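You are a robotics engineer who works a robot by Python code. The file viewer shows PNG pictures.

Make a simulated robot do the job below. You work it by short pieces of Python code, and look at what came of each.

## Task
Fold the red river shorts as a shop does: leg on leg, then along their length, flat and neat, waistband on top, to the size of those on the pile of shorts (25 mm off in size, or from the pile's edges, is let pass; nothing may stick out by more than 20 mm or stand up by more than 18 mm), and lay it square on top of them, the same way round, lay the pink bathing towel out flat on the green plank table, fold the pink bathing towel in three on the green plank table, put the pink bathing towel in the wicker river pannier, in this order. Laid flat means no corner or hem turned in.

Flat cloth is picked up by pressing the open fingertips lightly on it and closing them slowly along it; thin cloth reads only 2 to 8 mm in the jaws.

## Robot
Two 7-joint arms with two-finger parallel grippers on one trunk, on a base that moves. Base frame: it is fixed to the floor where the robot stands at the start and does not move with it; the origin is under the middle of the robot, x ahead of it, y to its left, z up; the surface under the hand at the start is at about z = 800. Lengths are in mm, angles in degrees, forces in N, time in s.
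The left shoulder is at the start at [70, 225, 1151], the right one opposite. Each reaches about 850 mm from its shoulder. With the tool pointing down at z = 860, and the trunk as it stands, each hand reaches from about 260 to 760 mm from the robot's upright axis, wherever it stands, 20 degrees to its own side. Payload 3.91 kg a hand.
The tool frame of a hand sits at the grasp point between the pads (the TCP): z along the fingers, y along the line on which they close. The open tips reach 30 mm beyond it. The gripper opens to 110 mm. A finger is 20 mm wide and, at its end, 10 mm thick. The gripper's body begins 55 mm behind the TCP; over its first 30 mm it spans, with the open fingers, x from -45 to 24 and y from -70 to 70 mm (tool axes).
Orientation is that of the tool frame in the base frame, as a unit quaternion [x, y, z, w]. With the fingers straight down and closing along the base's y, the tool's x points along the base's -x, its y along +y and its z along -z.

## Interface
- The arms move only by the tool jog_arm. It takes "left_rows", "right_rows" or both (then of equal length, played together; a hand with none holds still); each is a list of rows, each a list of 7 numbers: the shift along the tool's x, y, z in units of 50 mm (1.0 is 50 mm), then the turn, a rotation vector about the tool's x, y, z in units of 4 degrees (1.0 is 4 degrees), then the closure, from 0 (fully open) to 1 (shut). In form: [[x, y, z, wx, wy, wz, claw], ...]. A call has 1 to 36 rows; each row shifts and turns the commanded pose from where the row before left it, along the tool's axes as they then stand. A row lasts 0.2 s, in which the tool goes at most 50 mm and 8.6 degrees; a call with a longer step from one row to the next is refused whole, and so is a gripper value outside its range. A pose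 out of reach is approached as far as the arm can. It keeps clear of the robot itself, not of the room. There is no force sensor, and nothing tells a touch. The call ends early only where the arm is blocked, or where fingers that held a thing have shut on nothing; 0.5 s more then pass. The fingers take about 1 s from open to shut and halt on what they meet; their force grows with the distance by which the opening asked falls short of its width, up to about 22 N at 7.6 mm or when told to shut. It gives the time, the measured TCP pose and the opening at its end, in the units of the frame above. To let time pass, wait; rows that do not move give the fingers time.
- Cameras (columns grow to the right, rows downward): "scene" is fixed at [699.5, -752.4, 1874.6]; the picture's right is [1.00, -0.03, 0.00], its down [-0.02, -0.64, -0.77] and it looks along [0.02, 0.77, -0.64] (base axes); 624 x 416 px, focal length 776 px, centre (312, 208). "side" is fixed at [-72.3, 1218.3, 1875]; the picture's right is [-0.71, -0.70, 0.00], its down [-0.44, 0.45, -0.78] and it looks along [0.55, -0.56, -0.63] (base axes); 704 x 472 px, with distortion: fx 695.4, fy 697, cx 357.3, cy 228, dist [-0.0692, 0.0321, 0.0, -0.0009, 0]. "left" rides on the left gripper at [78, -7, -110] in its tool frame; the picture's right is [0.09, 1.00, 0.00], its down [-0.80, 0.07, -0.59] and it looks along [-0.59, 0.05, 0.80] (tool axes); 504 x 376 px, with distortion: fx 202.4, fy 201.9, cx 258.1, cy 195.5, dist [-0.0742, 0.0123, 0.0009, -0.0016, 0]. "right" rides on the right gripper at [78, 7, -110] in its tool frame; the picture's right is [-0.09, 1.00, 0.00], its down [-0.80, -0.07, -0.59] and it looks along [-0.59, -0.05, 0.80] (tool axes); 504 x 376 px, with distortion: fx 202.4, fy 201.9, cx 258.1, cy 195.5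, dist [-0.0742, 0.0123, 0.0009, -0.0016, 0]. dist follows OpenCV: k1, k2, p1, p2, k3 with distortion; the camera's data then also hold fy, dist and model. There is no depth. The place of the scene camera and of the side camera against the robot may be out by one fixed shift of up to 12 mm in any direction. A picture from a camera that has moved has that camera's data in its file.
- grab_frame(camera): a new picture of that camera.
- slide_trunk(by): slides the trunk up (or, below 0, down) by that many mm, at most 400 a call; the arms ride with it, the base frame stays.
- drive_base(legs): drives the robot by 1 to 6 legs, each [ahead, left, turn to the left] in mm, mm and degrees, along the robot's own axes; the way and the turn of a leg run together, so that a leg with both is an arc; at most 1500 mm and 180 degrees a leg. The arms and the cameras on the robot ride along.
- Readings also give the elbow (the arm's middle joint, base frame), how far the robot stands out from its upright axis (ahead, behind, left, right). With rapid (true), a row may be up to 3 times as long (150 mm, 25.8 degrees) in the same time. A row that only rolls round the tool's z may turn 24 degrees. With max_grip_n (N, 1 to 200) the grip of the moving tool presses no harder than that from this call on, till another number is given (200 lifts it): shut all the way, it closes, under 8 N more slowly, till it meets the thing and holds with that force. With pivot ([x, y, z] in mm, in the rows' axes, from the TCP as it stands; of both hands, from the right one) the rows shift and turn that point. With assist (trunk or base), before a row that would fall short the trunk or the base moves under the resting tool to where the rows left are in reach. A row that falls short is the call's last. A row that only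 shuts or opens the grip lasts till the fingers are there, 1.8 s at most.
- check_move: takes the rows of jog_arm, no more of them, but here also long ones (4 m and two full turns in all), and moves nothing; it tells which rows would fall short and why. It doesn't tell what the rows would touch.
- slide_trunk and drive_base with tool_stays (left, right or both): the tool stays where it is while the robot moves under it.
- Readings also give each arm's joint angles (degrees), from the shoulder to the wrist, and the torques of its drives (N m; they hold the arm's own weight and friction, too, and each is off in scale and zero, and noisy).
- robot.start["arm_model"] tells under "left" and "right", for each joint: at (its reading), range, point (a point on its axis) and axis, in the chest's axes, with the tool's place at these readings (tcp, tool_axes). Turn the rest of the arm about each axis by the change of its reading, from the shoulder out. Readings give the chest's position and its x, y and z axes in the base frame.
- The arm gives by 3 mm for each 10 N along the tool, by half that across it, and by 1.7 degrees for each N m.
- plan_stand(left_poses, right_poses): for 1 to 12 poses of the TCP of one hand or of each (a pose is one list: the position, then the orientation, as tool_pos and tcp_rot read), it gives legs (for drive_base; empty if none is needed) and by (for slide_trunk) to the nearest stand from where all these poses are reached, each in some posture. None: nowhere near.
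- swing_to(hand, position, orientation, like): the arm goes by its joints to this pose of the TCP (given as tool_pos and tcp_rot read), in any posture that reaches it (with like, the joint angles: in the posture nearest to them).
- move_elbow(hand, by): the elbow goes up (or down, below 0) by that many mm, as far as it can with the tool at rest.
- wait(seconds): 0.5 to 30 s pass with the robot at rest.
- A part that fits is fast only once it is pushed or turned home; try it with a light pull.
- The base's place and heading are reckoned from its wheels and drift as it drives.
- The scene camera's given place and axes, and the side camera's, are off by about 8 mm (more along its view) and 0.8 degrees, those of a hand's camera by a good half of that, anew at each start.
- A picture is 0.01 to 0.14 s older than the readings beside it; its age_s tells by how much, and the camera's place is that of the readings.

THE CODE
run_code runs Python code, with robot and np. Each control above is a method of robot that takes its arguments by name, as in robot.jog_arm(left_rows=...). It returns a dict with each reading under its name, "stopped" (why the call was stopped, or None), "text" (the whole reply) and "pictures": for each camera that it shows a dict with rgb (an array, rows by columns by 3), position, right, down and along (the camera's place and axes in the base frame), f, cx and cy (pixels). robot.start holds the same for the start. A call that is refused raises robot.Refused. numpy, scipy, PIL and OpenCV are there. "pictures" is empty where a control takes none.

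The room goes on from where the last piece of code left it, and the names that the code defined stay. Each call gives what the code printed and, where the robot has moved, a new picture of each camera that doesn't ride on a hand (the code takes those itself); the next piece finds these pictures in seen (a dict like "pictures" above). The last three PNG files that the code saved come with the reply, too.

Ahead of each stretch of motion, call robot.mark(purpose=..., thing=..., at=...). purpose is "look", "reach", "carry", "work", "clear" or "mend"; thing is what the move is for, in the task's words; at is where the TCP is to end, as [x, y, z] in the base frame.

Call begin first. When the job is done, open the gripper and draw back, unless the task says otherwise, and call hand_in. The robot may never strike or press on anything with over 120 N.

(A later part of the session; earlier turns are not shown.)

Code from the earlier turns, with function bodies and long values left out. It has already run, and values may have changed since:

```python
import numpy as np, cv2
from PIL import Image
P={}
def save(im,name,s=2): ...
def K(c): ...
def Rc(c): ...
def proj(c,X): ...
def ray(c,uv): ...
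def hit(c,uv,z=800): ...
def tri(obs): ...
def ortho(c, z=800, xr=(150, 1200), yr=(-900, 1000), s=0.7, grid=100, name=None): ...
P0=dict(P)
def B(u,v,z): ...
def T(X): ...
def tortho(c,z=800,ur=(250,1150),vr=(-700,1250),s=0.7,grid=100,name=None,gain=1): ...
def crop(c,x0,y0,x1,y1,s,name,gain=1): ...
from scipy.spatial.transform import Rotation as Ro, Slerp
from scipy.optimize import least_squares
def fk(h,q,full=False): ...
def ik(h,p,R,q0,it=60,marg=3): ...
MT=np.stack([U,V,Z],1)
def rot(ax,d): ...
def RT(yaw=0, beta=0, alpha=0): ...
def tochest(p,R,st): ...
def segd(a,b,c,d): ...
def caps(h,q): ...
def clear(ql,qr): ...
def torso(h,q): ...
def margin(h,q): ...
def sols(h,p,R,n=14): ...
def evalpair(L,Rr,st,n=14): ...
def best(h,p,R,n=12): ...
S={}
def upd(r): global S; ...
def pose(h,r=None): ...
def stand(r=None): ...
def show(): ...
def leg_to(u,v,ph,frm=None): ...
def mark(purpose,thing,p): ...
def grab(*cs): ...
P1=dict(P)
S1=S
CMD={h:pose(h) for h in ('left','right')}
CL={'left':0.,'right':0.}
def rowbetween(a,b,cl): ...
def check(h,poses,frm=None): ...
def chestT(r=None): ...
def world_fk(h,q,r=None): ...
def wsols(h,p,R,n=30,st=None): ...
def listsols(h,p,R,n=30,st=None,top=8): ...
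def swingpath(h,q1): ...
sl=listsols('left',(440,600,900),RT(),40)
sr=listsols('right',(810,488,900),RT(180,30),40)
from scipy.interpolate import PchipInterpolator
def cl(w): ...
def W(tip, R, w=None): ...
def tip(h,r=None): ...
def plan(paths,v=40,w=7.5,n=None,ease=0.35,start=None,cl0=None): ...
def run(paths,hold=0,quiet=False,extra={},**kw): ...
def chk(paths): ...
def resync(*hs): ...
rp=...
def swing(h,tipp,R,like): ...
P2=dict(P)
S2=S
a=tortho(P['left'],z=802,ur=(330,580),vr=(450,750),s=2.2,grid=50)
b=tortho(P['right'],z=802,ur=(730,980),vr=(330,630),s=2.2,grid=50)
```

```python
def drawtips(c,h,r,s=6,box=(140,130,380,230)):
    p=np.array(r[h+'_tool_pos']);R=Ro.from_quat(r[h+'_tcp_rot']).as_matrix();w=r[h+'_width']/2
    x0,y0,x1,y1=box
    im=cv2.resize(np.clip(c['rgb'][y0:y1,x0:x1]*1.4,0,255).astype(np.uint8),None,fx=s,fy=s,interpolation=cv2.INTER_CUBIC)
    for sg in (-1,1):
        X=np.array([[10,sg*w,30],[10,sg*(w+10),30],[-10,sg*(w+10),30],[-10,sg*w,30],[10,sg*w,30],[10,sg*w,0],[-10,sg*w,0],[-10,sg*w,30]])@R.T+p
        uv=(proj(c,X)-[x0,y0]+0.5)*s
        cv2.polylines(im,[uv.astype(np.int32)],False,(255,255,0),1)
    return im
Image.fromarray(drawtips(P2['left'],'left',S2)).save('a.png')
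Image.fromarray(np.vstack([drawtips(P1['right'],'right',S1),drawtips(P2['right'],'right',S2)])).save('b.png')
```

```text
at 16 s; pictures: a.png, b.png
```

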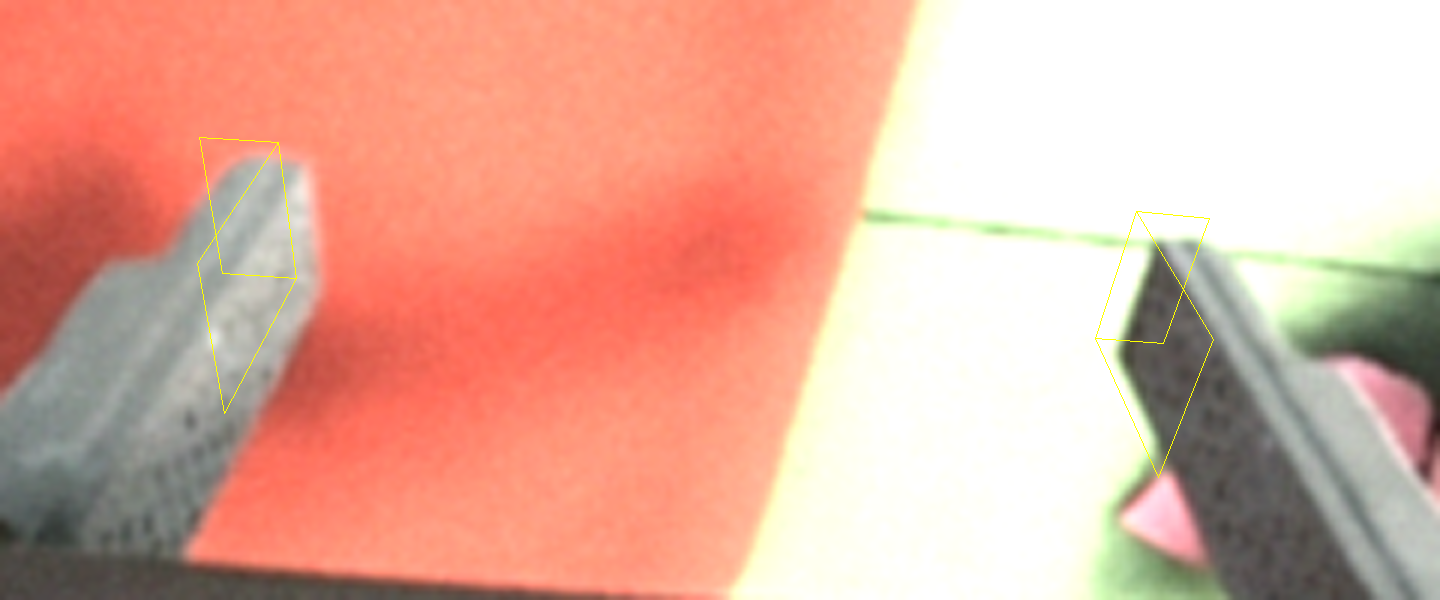

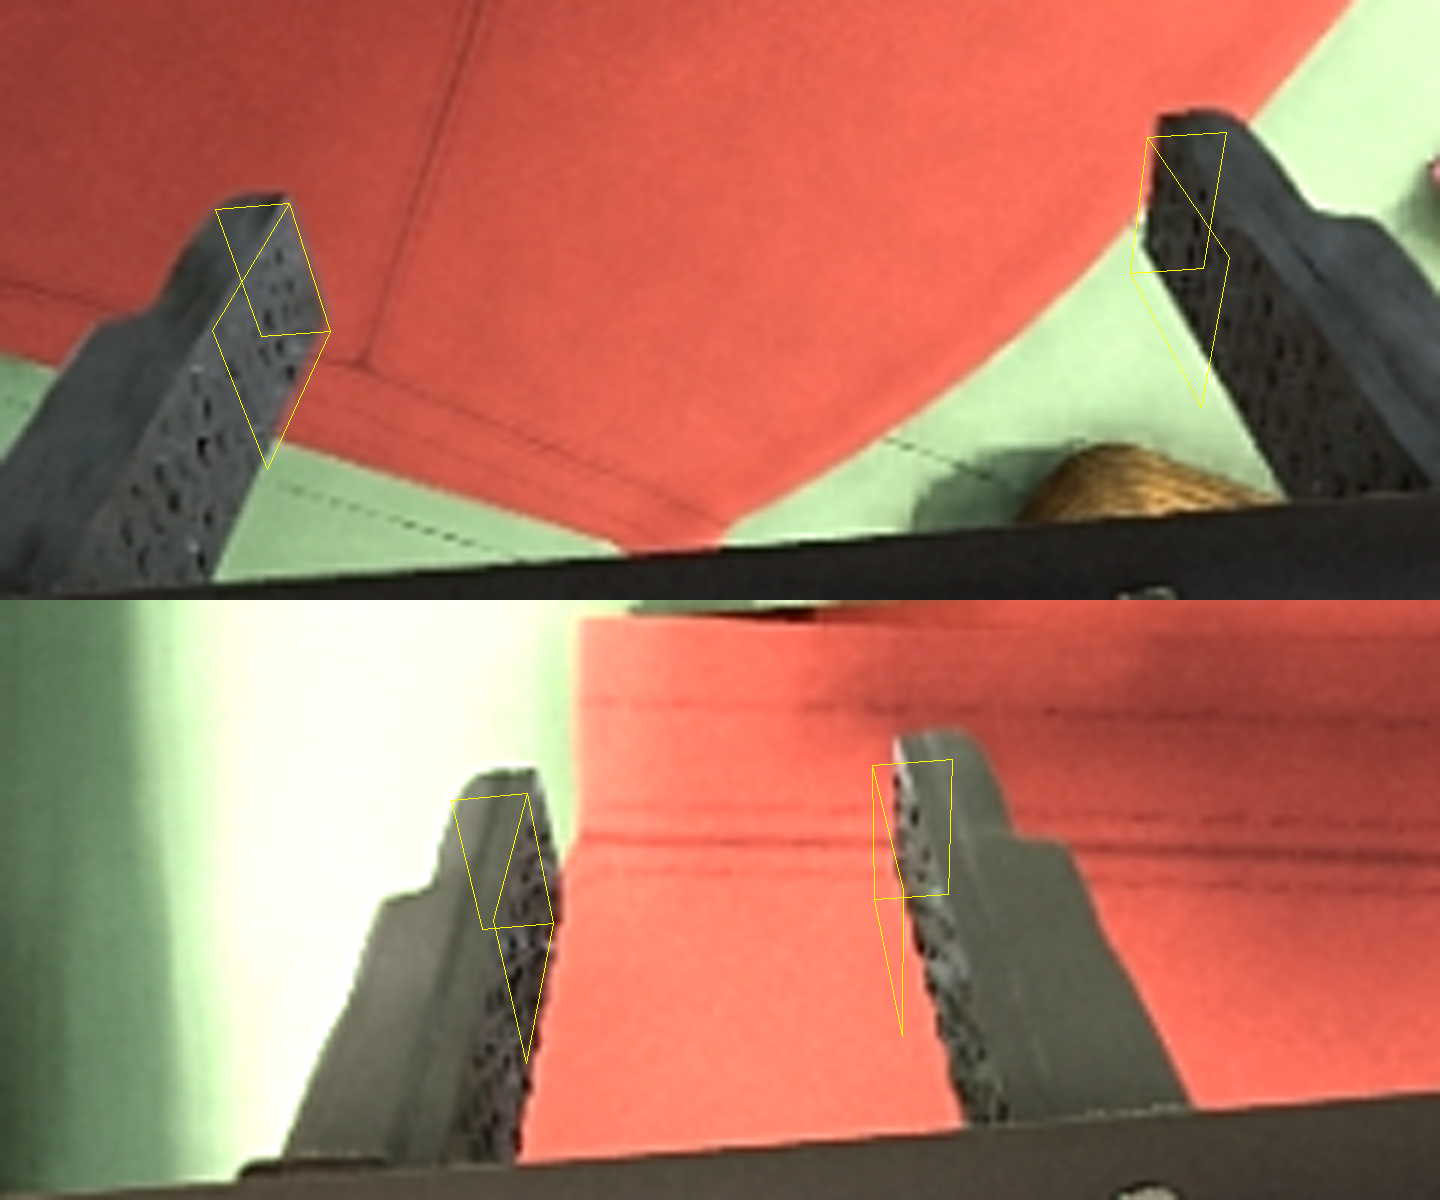

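```python
OBS=[]
def add(key,c,cam,sidx,d,s=2):
    for k,uv in d.items(): OBS.append((c,cam,sidx,k,np.array(uv,float)/s-0.5))
add(0,P0['left'],'left',0,dict(LO=(587,362),LI=(389,288),RI=(332,267),RO=(87,182),TNL=(886,428)))
add(0,P0['right'],'right',0,dict(LO=(981,352),LI=(772,300),RI=(709,285),RO=(407,224)))
add(0,P1['left'],'left',1,dict(LO=(442,203),LI=(233,65),CR=(179,192),TNL=(744,355),TC=(580,254)))
add(0,P1['right'],'right',1,dict(LO=(793,186),LI=(556,44),RI=(485,7),CR=(458,223),SJ=(403,381),TC=(941,223)))
add(0,P2['left'],'left',1,dict(LO=(596,219),LI=(44,169),CR=(138,438),TC=(992,175)))
add(0,P2['right'],'right',1,dict(SJ=(824,349),WL=(473,266)))
add(0,P0['scene'],'scene',0,dict(LO=(229.5,224),LI=(178,322.5),RI=(161,351),CR=(271,361),SJ=(400,386),TNL=(272,93),WL=(450,308),TC=(238,166)),1)
add(0,P0['side'],'side',0,dict(LO=(765,677),LI=(981,589),RI=(1031,567),RO=(1215,490),CR=(913,482),SJ=(812,382),TC=(612,788),WL=(660,393)))
FOBS=[]
def addf(c,cam,r,pts):
    p=np.array(r[cam+'_tool_pos']);R=Ro.from_quat(r[cam+'_tcp_rot']).as_matrix();w=r[cam+'_width']/2
    for (sx,sy),uv in zip([(1,-1),(-1,-1),(1,1),(-1,1)],pts):
        FOBS.append((c,cam,p+R@np.array([9.5*sx,w*sy,30]),np.array(uv)/6+[140,130]-0.5))
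addf(P2['left'],'left',S2,[(303,163),(321,290),(1153,243),(1120,357)])
addf(P1['right'],'right',S1,[(288,194),(327,322),(1159,117),(1146,243)])
addf(P2['right'],'right',S2,[(537,169),(560,290),(893,137),(897,262)])
def corr(c,e):
    c=dict(c);R=Rc(c); c['position']=c['position']+R.T@e[:3]
    R=Ro.from_rotvec(e[3:],degrees=True).as_matrix()@R
    c['right'],c['down'],c['along']=R;return c
cams=['left','right','scene','side'];names=sorted({o[3] for o in OBS})
X0={k:hit(*[(o[0],o[4]) for o in OBS if o[3]==k][0],802) for k in names}
def res(x,pr=False):
    E={c:x[6*i:6*i+6] for i,c in enumerate(cams)};od=x[24:27];X={k:x[27+3*i:30+3*i] for i,k in enumerate(names)}
    out=[]
    for c,cam,si,k,uv in OBS:
        p=X[k]
        if si==0: p=rot('z',od[2])@(p-[120,70,0])+[120+od[0],70+od[1],0]   # world = frame of stand 1
        e=proj(corr(c,E[cam]),p)-uv; out+=list(e/0.6)
        if pr and np.abs(e).max()>1: print(cam,si,k,np.round(e,1))
    for c,cam,p,uv in FOBS:
        e=proj(corr(c,E[cam]),p)-uv; out+=list(e/0.9)
        if pr: print('f',cam,np.round(e,1))
    for c in cams:
        s=(3,0.35) if c in('left','right') else (10,0.6)
        out+=list(E[c][:3]/s[0])+list(E[c][3:]/s[1])
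    out+=list(od/[3,3,0.3])
    zs=np.array([X[k][2] for k in ('LO','LI','RI','RO','CR','SJ')]); out+=list((zs-zs.mean())/1.2)+[(X['TNL'][2]-zs.mean()+3)/1.5]
    return np.array(out)
x0=np.r_[np.zeros(27),np.concatenate([X0[k] for k in names])]
f=least_squares(res,x0,loss='soft_l1');res(f.x,True)
CE={c:f.x[6*i:6*i+6] for i,c in enumerate(cams)}
for c in cams: print(c,np.round(CE[c],2))
print('odo',np.round(f.x[24:27],2))
for i,k in enumerate(names): print(k,np.round(T(f.x[27+3*i:30+3*i]),1))
```

```text
left 0 LO [ 1.2 -0.1]
left 1 CR [-1.6  0.1]
left 1 TC [ 1.1 -0. ]
right 1 LI [1.2 0.5]
right 1 CR [-2.2  0.8]
scene 0 CR [-0.5 -1.6]
side 0 CR [-1.2  0.2]
f left [ 0.2 -0.1]
f left [-0.5  0.2]
f left [ 1. -1.]
f left [-0.4 -0.1]
f right [ 0.6 -1.4]
f right [ 1. -2.]
f right [ 0.9 -1.5]
f right [ 0.3 -0.2]
f right [-0.5  0.6]
f right [0.  1.7]
f right [-1.3  0.5]
f right [-1.5  1.6]
left [-3.07 -1.92  0.13 -0.2  -0.03  0.41]
right [-0.94  2.82  3.03  0.02  0.2  -0.64]
scene [-3.35  0.17  4.96 -0.12 -0.3   0.02]
side [ 2.43 -4.88 -2.1   0.4  -0.29  0.31]
odo [ 0.08 -3.06 -0.07]
CR [589.8 307.1 797. ]
LI [400.2 344.2 798.3]
LO [403.1 624.9 801. ]
RI [399.6 274.1 798.9]
RO [397.2  -9.2 798.8]
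SJ [818.7 304.4 800.4]
TC [354.7 822.8 799.3]
TNL [ 331.4 1157.9  794.9]
WL [879.1 498.1 809.9]
at 16 s; pictures: none, as the robot has not moved
```

```python
def grab(*cs):
    global S
    for c in cs:
        r=robot.grab_frame(camera=c); P[c]=corr(r['pictures'][c],CE[c]); P[c]['raw']=r['pictures'][c]
    if 'left_tool_pos' in r: S=r
grab('left','right');show()
resync()
a=tortho(P['left'],z=800,ur=(330,580),vr=(450,750),s=2.2,grid=50)
b=tortho(P['right'],z=802,ur=(730,980),vr=(330,630),s=2.2,grid=50)
Image.fromarray(np.hstack([a,b])).save('a.png')
D=275
lp=[W((436,594,800),RT()),W((436,573,800),RT()),W((436,520,900),RT()),W((436,440,965),RT()),W((436,110+D,940),RT(0,0,5)),W((436,45+D,812),RT(0,0,12)),W((436,-10+D,880),RT(0,0,12))]
rp=[W((848,472,802),RT(180,33)),W((848,452,802),RT(180,33)),W((848,448,830),RT(180,33)),W((848,440,857),RT(180,33)),W((848,163+D,845),RT(180,33,12)),W((848,157+D,814),RT(180,33,25)),W((835,100+D,880),RT(180,33,25))]
chk({'left':lp,'right':rp});
```

```text
t 15.6 stand [ 184.3  202.    28.5 1251.2]
left [438.1 591.8 905. ] z [ 0. -0. -1.] x [-1. -0. -0.] w 110.1 q [89.2, 54.2, -105.0, 114.3, -75.7, -7.1, 121.0] elb [ 195.  728. 1244.]
right [818.3 474.2 897.9] z [ 0.54 -0.   -0.84] x [0.84 0.   0.54] w 44.0 q [88.2, -5.3, -121.4, 43.9, -61.6, -12.4, -7.2] elb [ 592.  218. 1232.]
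left hand would fall short: row 6, 7 (row 6: joint 5, 7 at its end (1 is at the shoulder); short by 61.0 mm and 3.0 degrees; the last pose is in reach with the trunk moved by 100.0 mm; with assist the robot looks for a place from which the rows are in reach)
at 16 s; pictures: scene, side, a.png
```

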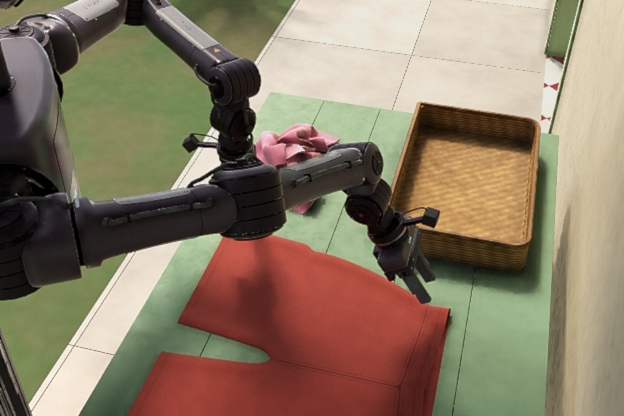

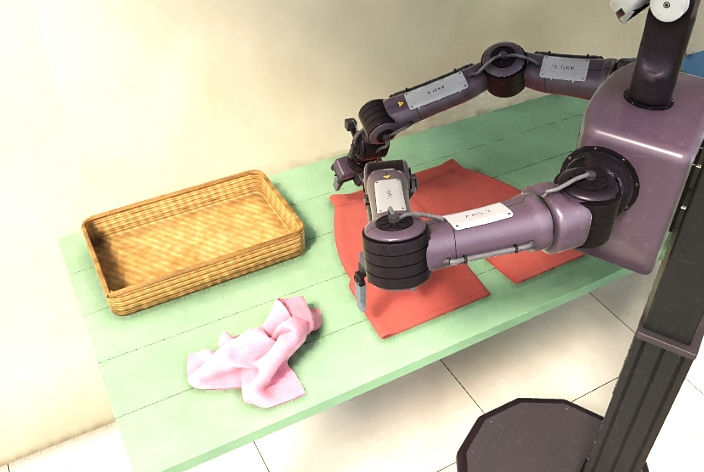

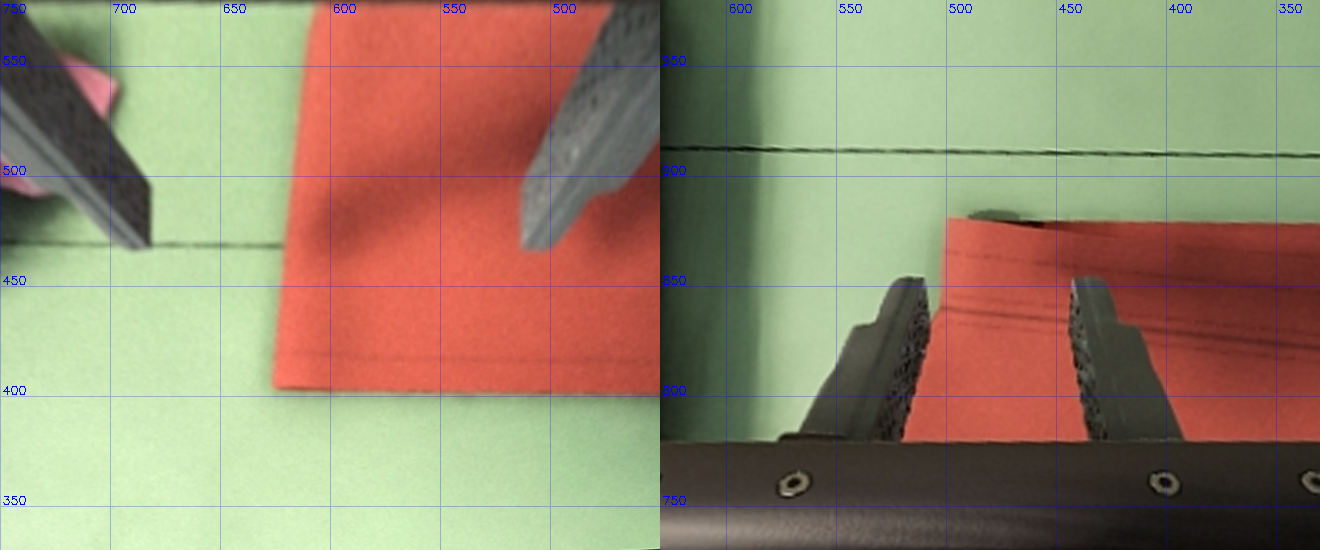

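```python
for D,al,be in [(275,0,0),(275,0,10),(275,-8,10),(330,0,0),(330,10,0),(330,10,10),(380,12,0),(420,25,0)]:
    lp=[W((436,594,800),RT()),W((436,573,800),RT()),W((436,520,900),RT()),W((436,440,965),RT()),W((436,110+D,920),RT(0,be,al/2)),W((436,45+D,812),RT(0,be,al)),W((436,15+D,880),RT(0,be,al))]
    rp=[W((848,472,802),RT(180,33)),W((848,452,802),RT(180,33)),W((848,448,830),RT(180,33)),W((848,440,857),RT(180,33)),W((848,163+D,845),RT(180,33,12)),W((848,157+D,814),RT(180,33,25)),W((835,100+D,880),RT(180,33,25))]
    print(D,al,be,end=' ');chk({'left':lp,'right':rp})
```

```text
275 0 0 every row is in reach
275 0 10 left hand would fall short: row 7 (row 7: joint 5, 7 at its end (1 is at the shoulder); short by 33.0 mm and 0.0 degrees; another posture of the arm reaches the last pose; with assist the robot looks for a place from which the rows are in reach)
275 -8 10 every row is in reach
330 0 0 every row is in reach
330 10 0 left hand would fall short: row 7 (row 7: joint 5, 7 at its end (1 is at the shoulder); short by 24.0 mm and 0.0 degrees; the last pose is in reach with the trunk moved by -50.0 mm; with assist the robot looks for a place from which the rows are in reach)
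330 10 10 left hand would fall short: row 7 (row 7: joint 5, 7 at its end (1 is at the shoulder); short by 60.0 mm and 0.0 degrees; another posture of the arm reaches the last pose; with assist the robot looks for a place from which the rows are in reach)
380 12 0 every row is in reach
420 25 0 left hand would fall short: row 7 (row 7: joint 5, 7 at its end (1 is at the shoulder); short by 46.0 mm and 0.0 degrees; the last pose is in reach with the trunk moved by 100.0 mm; with assist the robot looks for a place from which the rows are in reach)
right hand would fall short: row 5 (row 5: the arm would meet the robot's body; short by 15.0 mm and 1.0 degrees; another posture of the arm reaches the last pose; with assist the robot looks for a place from which the rows are in reach)
at 16 s; pictures: scene, side
```

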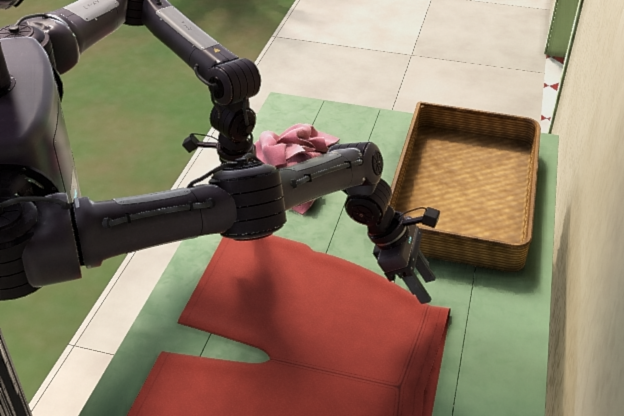

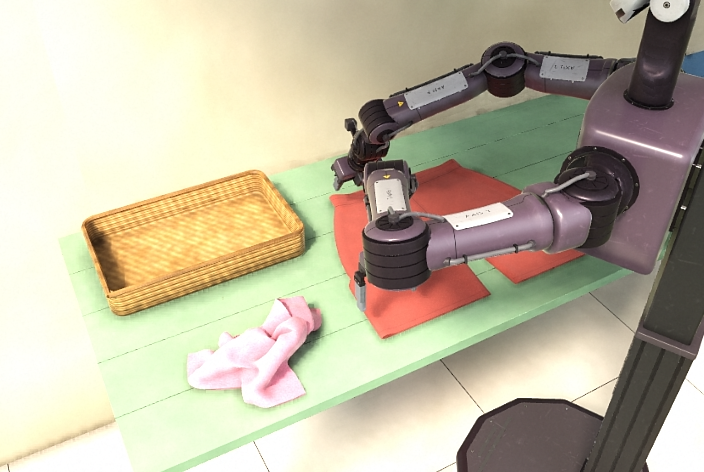

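```python
mark('reach','red river shorts',(432,596,829))
run({'left':[W((432,596,840),RT(),44),W((432,596,804),RT(),44)],'right':[W((848,472,845),RT(180,33),44),W((855,472,809.5),RT(180,33),44)]},v=20,hold=1)
grab('left','right');P3=dict(P);S3=S
a=tortho(P['left'],z=800,ur=(350,520),vr=(510,690),s=3.6,grid=50)
b=tortho(P['right'],z=802,ur=(760,930),vr=(390,570),s=3.6,grid=50)
Image.fromarray(np.hstack([a,b])).save('a.png')
Image.fromarray(np.hstack([P['left']['rgb'],P['right']['rgb']])).save('b.png')
```

```text
left rows 7 tip [431.8 596.3 804.1] err [-0.2  0.2  0.1] ang 0.26 w 44.5 q [80.9, 52.3, -108.5, 107.8, -67.1, -13.3, 115.4] tq [14.28, 0.57, 6.68, 2.0, -0.03, -0.03, 0.04]
right rows 7 tip [855.8 473.2 809.1] err [ 0.7  1.1 -0.5] ang 0.33 w 44.2 q [75.6, -11.8, -119.5, 21.2, -54.1, -12.9, -20.4] tq [20.52, -1.37, 2.13, -2.6, 0.29, -0.36, 0.01]
at 18 s; pictures: scene, side, a.png, b.png
```

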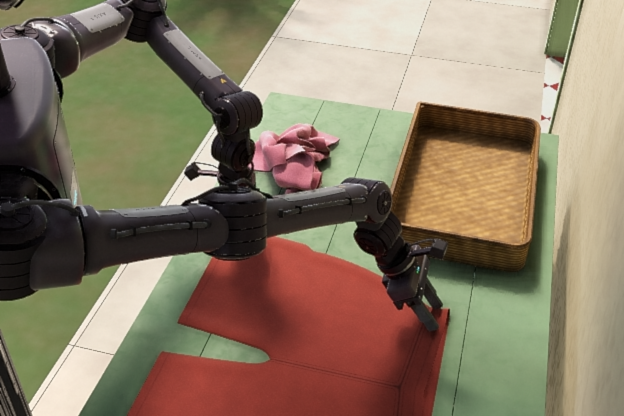

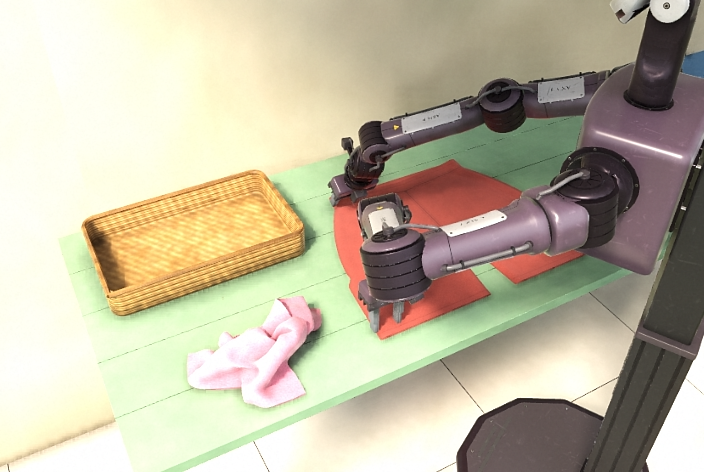

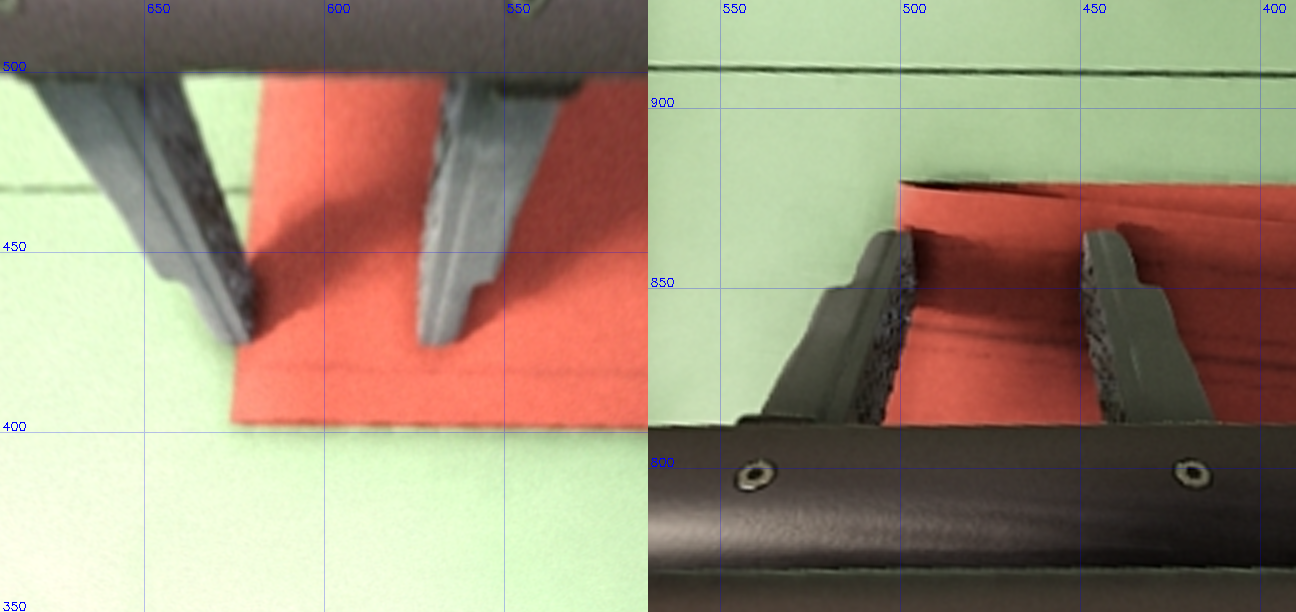

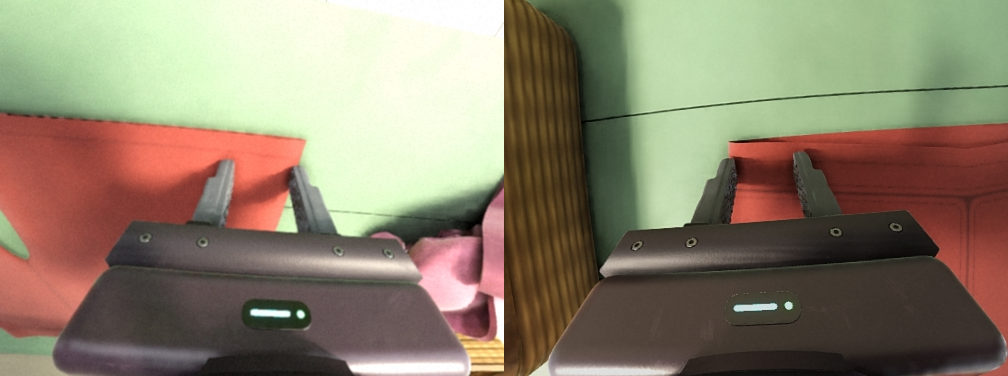

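```python
def force(h,ref,r=None):
    r=r or S
    q=r[h+'_joint angles'];tp,tr,pts,axs=fk(h,q,True);tp=tp+30*tr[:,2]
    J=np.cross(axs,tp-pts)/1000
    dt=np.array(r[h+'_joint torques'])-np.array(ref[h+'_joint torques'])
    F=np.linalg.lstsq(J,-dt,rcond=None)[0]
    return np.round(chestT(r)[1]@F,1)
def dW(h,d,w=None): return (CMD[h][0]+np.array(d,float),CMD[h][1],None if w is None else cl(w))
run({'left':[dW('left',(0,-1,-5))],'right':[dW('right',(0,-2,-5))]},n=2,ease=0)
for h in ('left','right'): print(h,force(h,S3))
```

```text
left rows 2 tip [431.6 595.4 802.5] err [-0.4  0.3  3.5] ang 0.25 w 44.0 q [80.5, 52.0, -108.5, 107.4, -66.8, -13.4, 115.2] tq [10.14, 0.15, 5.14, 2.09, 0.21, 0.32, -0.05]
right rows 2 tip [855.7 472.5 808.4] err [0.5 2.3 3.7] ang 0.63 w 43.8 q [75.1, -12.0, -119.6, 20.3, -53.6, -12.8, -20.7] tq [15.63, 0.3, 1.26, -2.6, -0.19, 0.18, -0.04]
left [-0.3  2.   9.7]
right [-2.8  0.5  8.9]
at 18 s; pictures: scene, side
```

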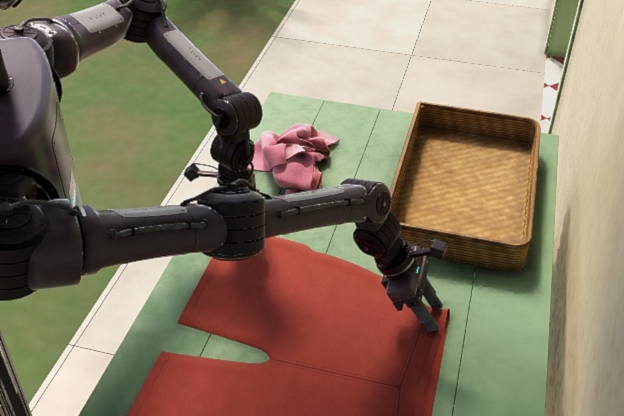

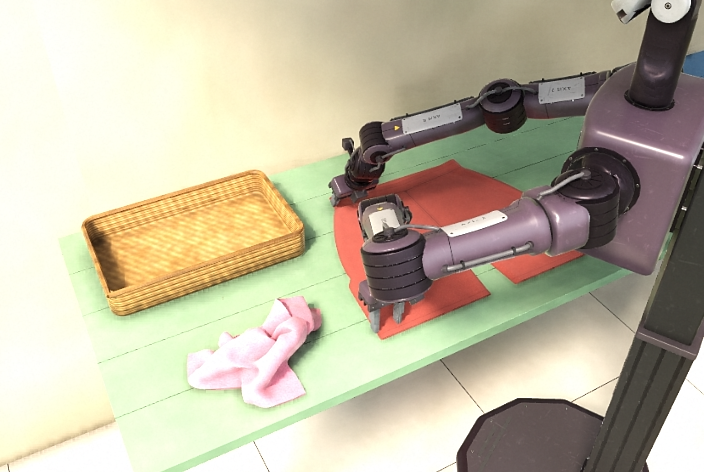

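```python
def pinch(shifts,n=8,dz=1.5,hold=3):
    # closes slowly; the hand shifts by 'shifts' on the way, one row later than the jaws
    rows={}
    for h,d in shifts.items():
        a=CMD[h];p0=a[0].copy();R=a[1];rr=[];c0=CL[h]
        for k in range(1,n+hold+1):
            f=np.clip((k-1)/n,0,1);b=(p0+np.array(d,float)*f+[0,0,dz],R)
            rr.append(rowbetween(a,b,c0+(1-c0)*min(1,k/n)));a=b
        rows[h+'_rows']=rr;CMD[h]=a;CL[h]=1.
    upd(robot.jog_arm(**rows))
    for h in shifts: print(h,'tip',np.round(tip(h),1),'err',np.round(pose(h)[0]-CMD[h][0],1),'w',S[h+'_width'])
def hands(name='b.png',s=1.4):
    grab('left','right'); save(np.hstack([P['left']['rgb'],P['right']['rgb']]),name,s)
pinch({'left':(0,-18,0),'right':(0,-18,0)})
hands()
```

```text
left tip [432.4 578.6 802.8] err [0.4 1.4 2.3] w 7.2
right tip [854.3 455.1 808.5] err [-0.8  2.8  2.4] w 6.9
at 21 s; pictures: scene, side, b.png
```

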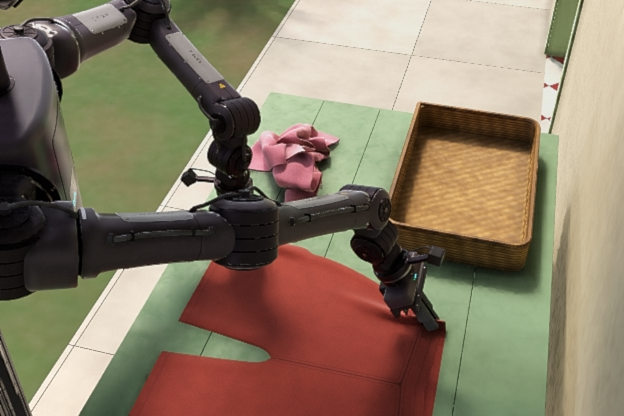

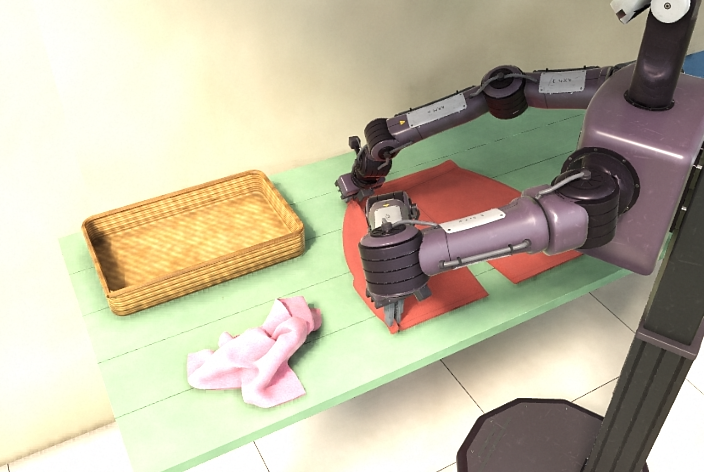

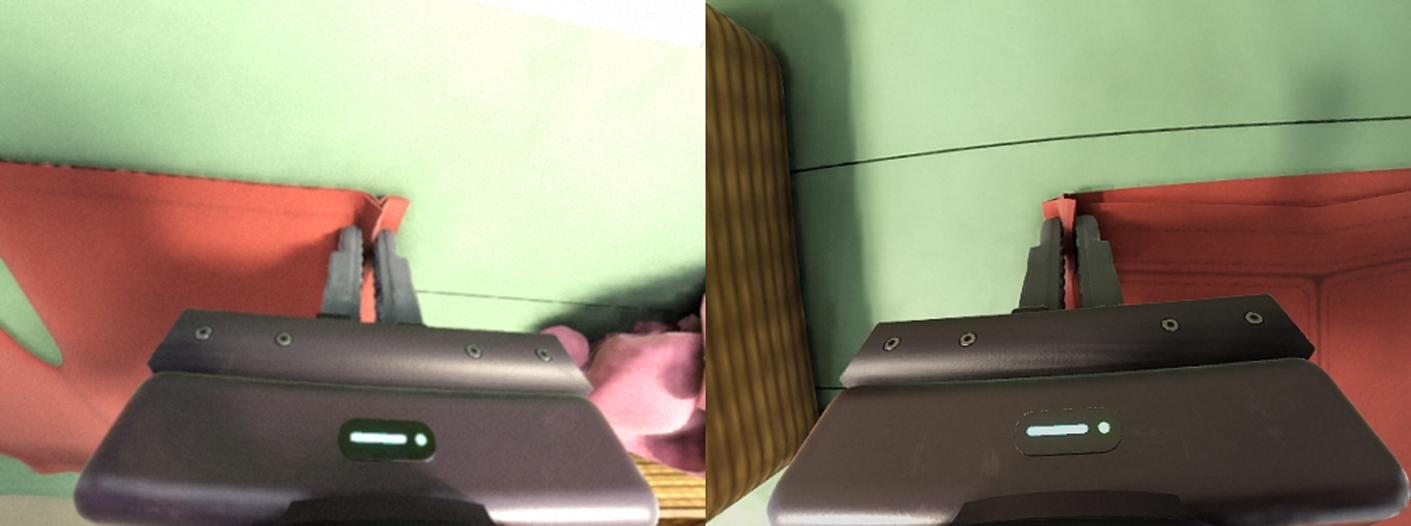

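```python
a=cv2.resize(P['left']['rgb'][115:215,210:320],None,fx=6,fy=6,interpolation=cv2.INTER_CUBIC)
b=cv2.resize(P['right']['rgb'][115:215,205:315],None,fx=6,fy=6,interpolation=cv2.INTER_CUBIC)
Image.fromarray(np.hstack([a,b])).save('a.png')
grab('scene','side')
tortho(P['scene'],z=802,ur=(330,950),vr=(100,700),s=1.5,grid=50,name='b.png');
```

```text
at 21 s; pictures: a.png, b.png
```

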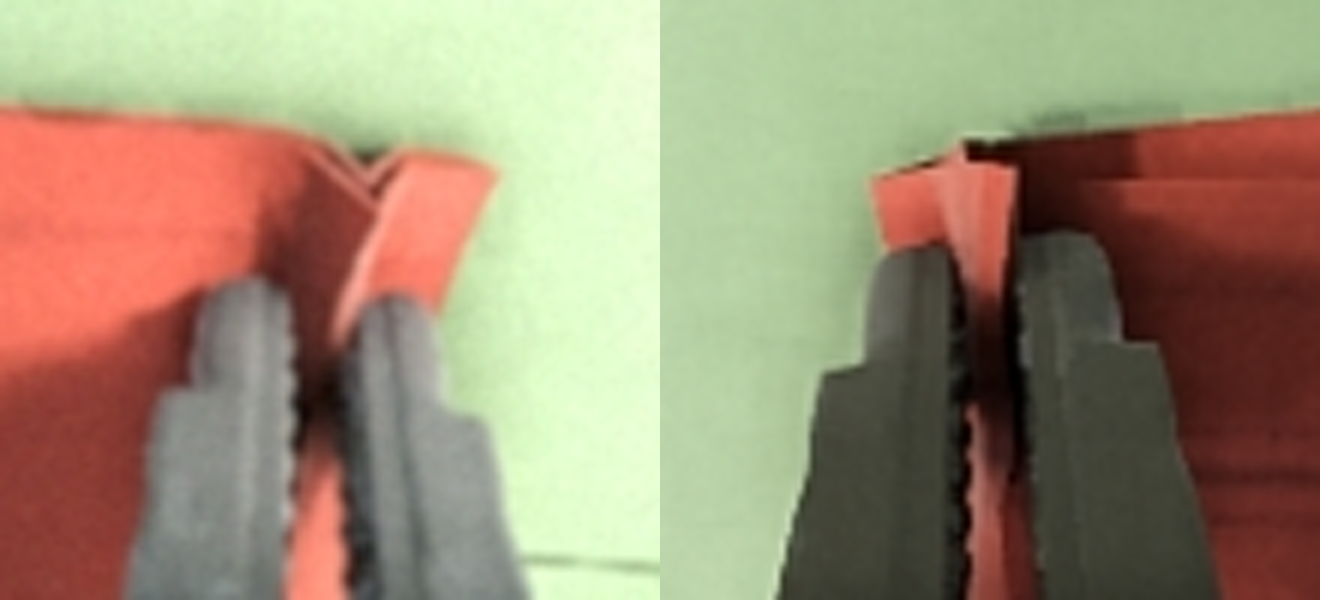

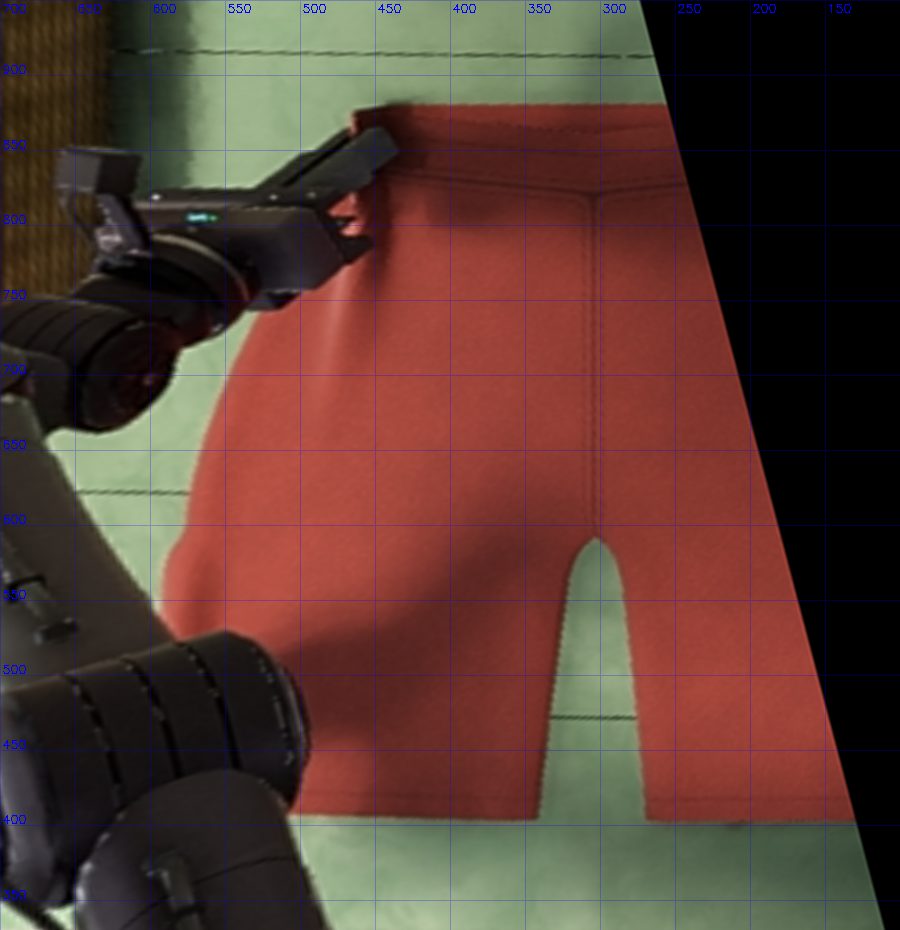

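```python
mark('work','red river shorts',(432,45,842))
run({'left':[W((433,566,845),RT()),W((434,515,925),RT()),W((436,440,972),RT())],
     'right':[W((855,450,825),RT(180,33)),W((854,444,848),RT(180,33)),W((853,436,864),RT(180,33))]},v=25)
hands()
```

```text
left rows 12 tip [436.2 440.1 971.6] err [ 0.3 -0.1 -0.4] ang 0.39 w 7.0 q [115.4, 30.0, -111.4, 130.6, -70.1, 11.2, 159.9] tq [12.62, 0.7, 6.17, -0.53, 0.06, 0.07, -0.05]
right rows 12 tip [853.2 436.2 863.3] err [ 0.2  0.1 -0.7] ang 0.18 w 6.7 q [86.6, 4.1, -115.3, 51.2, -60.7, -19.6, -11.6] tq [22.1, 1.12, 5.47, -2.28, 0.16, -0.8, -0.01]
at 24 s; pictures: scene, side, b.png
```

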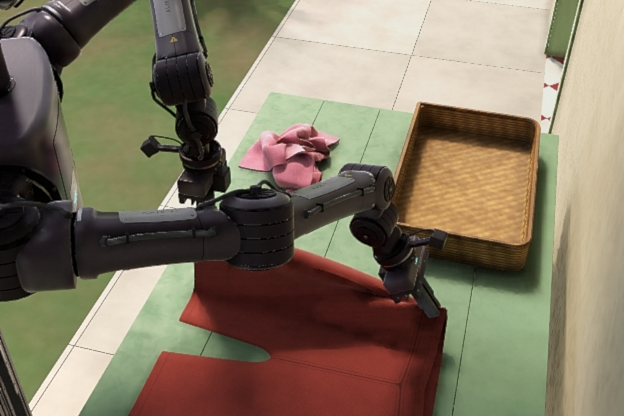

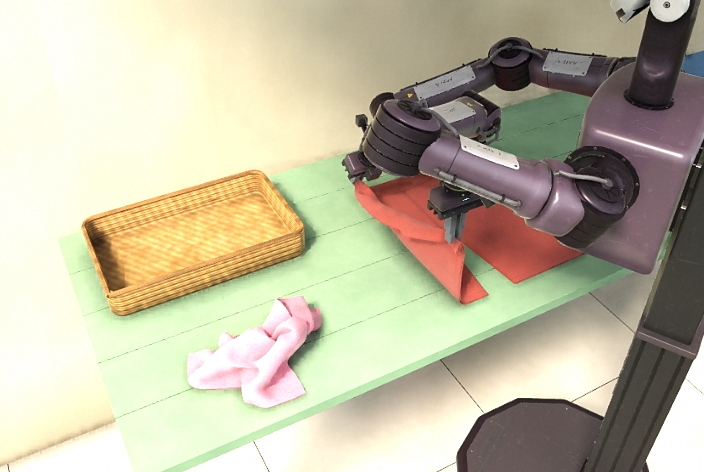

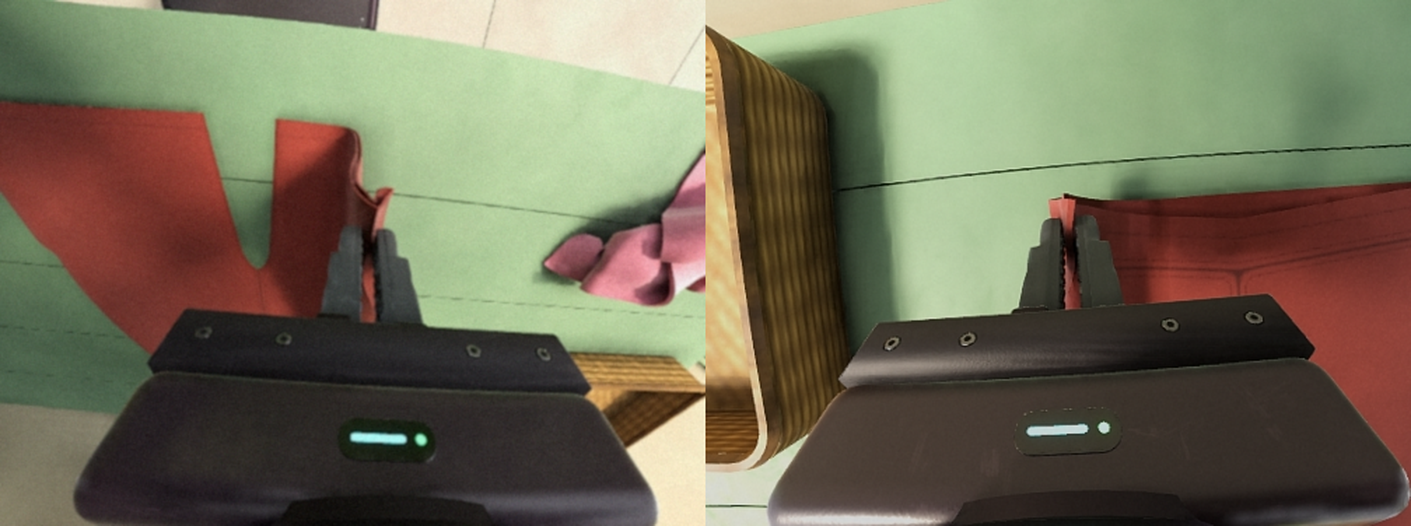

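```python
s=stand()
upd(robot.drive_base(legs=[leg_to(s[0],s[1]-268,s[2])]));resync();show()
hands()
tortho(P['right'],z=803,ur=(700,1000),vr=(-100,500),s=2,grid=50,name='a.png')
tortho(P['left'],z=803,ur=(300,800),vr=(-500,500),s=1.3,grid=50,name='c.png');
```

```text
t 26.2 stand [ 180.1  -62.3   28.7 1251. ]
left [ 431.7  176.6 1001.7] z [-0. -0. -1.] x [-1.  0.  0.] w 7.0 q [115.3, 30.3, -111.3, 130.7, -70.0, 11.2, 159.8] elb [ 285.  406. 1359.]
right [832.4 171.5 889. ] z [ 0.54  0.   -0.84] x [ 0.84 -0.    0.54] w 6.7 q [86.7, 4.3, -115.3, 51.5, -60.8, -19.7, -11.5] elb [ 613.  -86. 1225.]
at 26 s; pictures: scene, side, b.png, a.png, c.png
```

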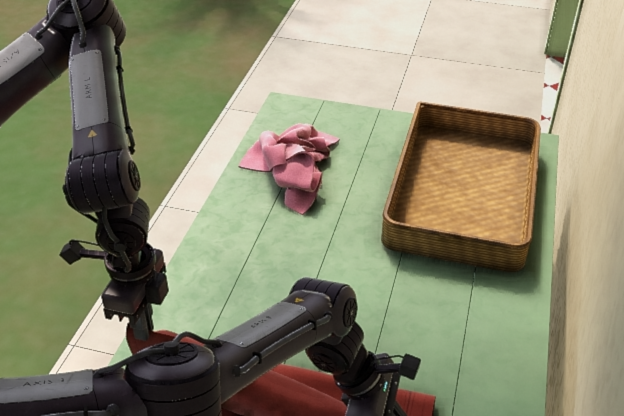

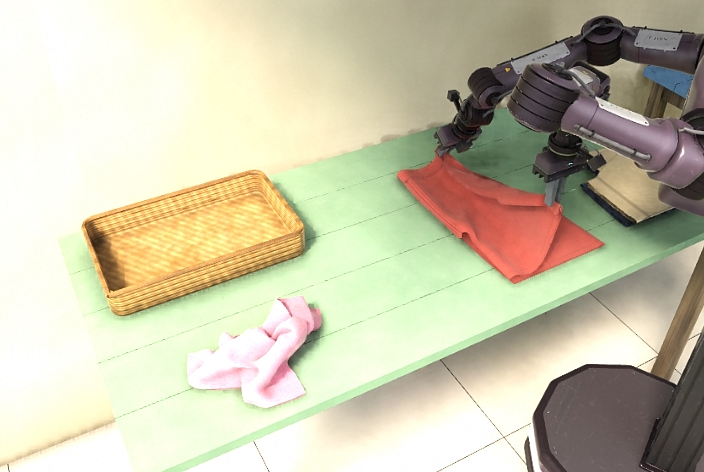

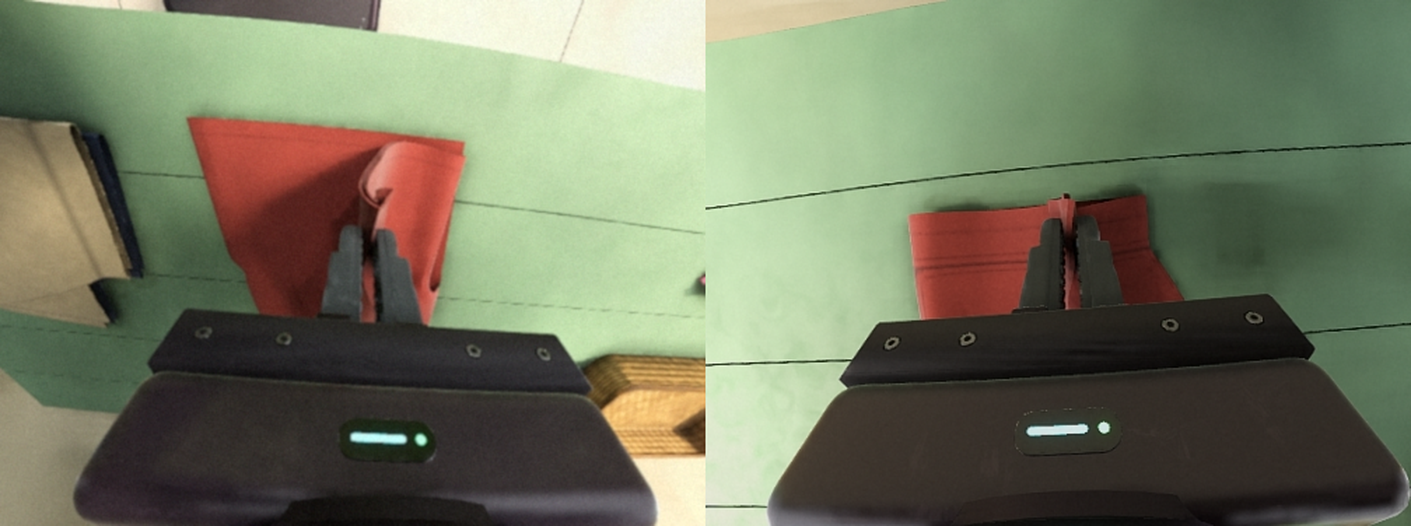

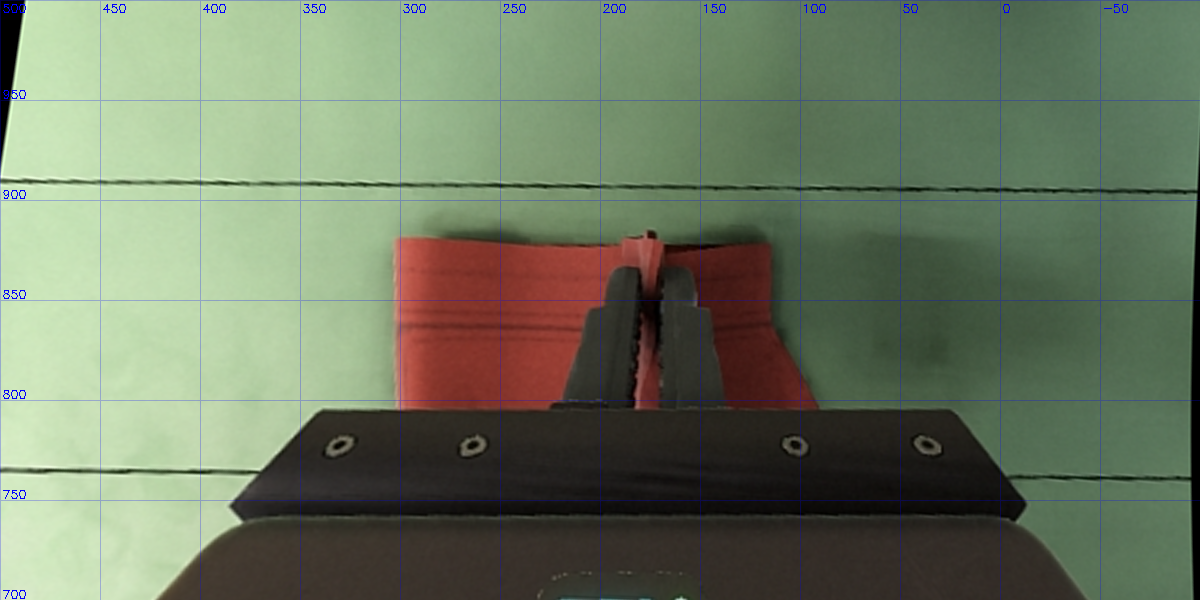

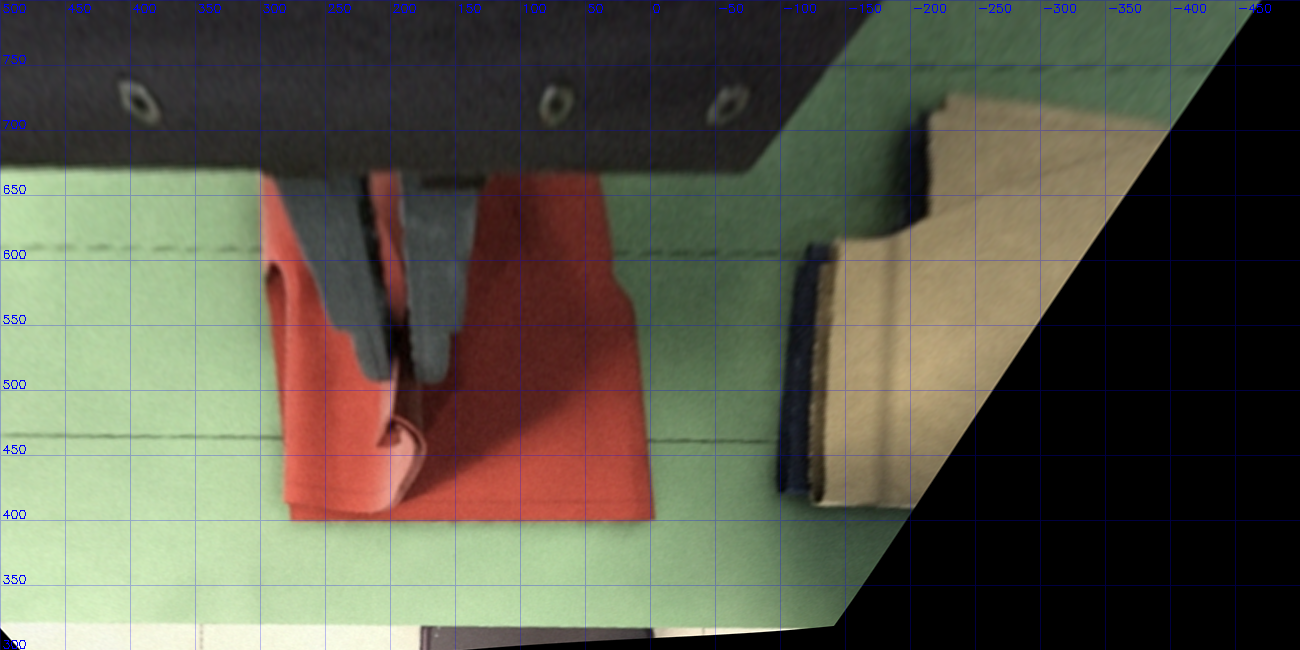

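```python
PL1=P['left']
lp=[W((429,112,935),RT()),W((427,62,865),RT()),W((427,47,816),RT())]
rp=[W((849,168,853),RT(180,33,4)),W((849,165,838),RT(180,33,8)),W((849,163,824),RT(180,33,12))]
t=chk({'left':lp+[W((427,25,880),RT())],'right':rp+[W((845,140,885),RT(180,33,12))]})
if 'every row' in t:
    run({'left':lp,'right':rp},v=22)
    hands()
    tortho(P['right'],z=806,ur=(750,950),vr=(0,400),s=2.5,grid=50,name='a.png')
    tortho(P['left'],z=805,ur=(330,530),vr=(-100,350),s=2.5,grid=50,name='c.png');
```

```text
left hand would fall short: row 4 (row 4: joint 5, 7 at its end (1 is at the shoulder); short by 9.0 mm and 0.0 degrees; the last pose is in reach with the trunk moved by -50.0 mm; with assist the robot looks for a place from which the rows are in reach)
at 26 s; pictures: scene, side
```

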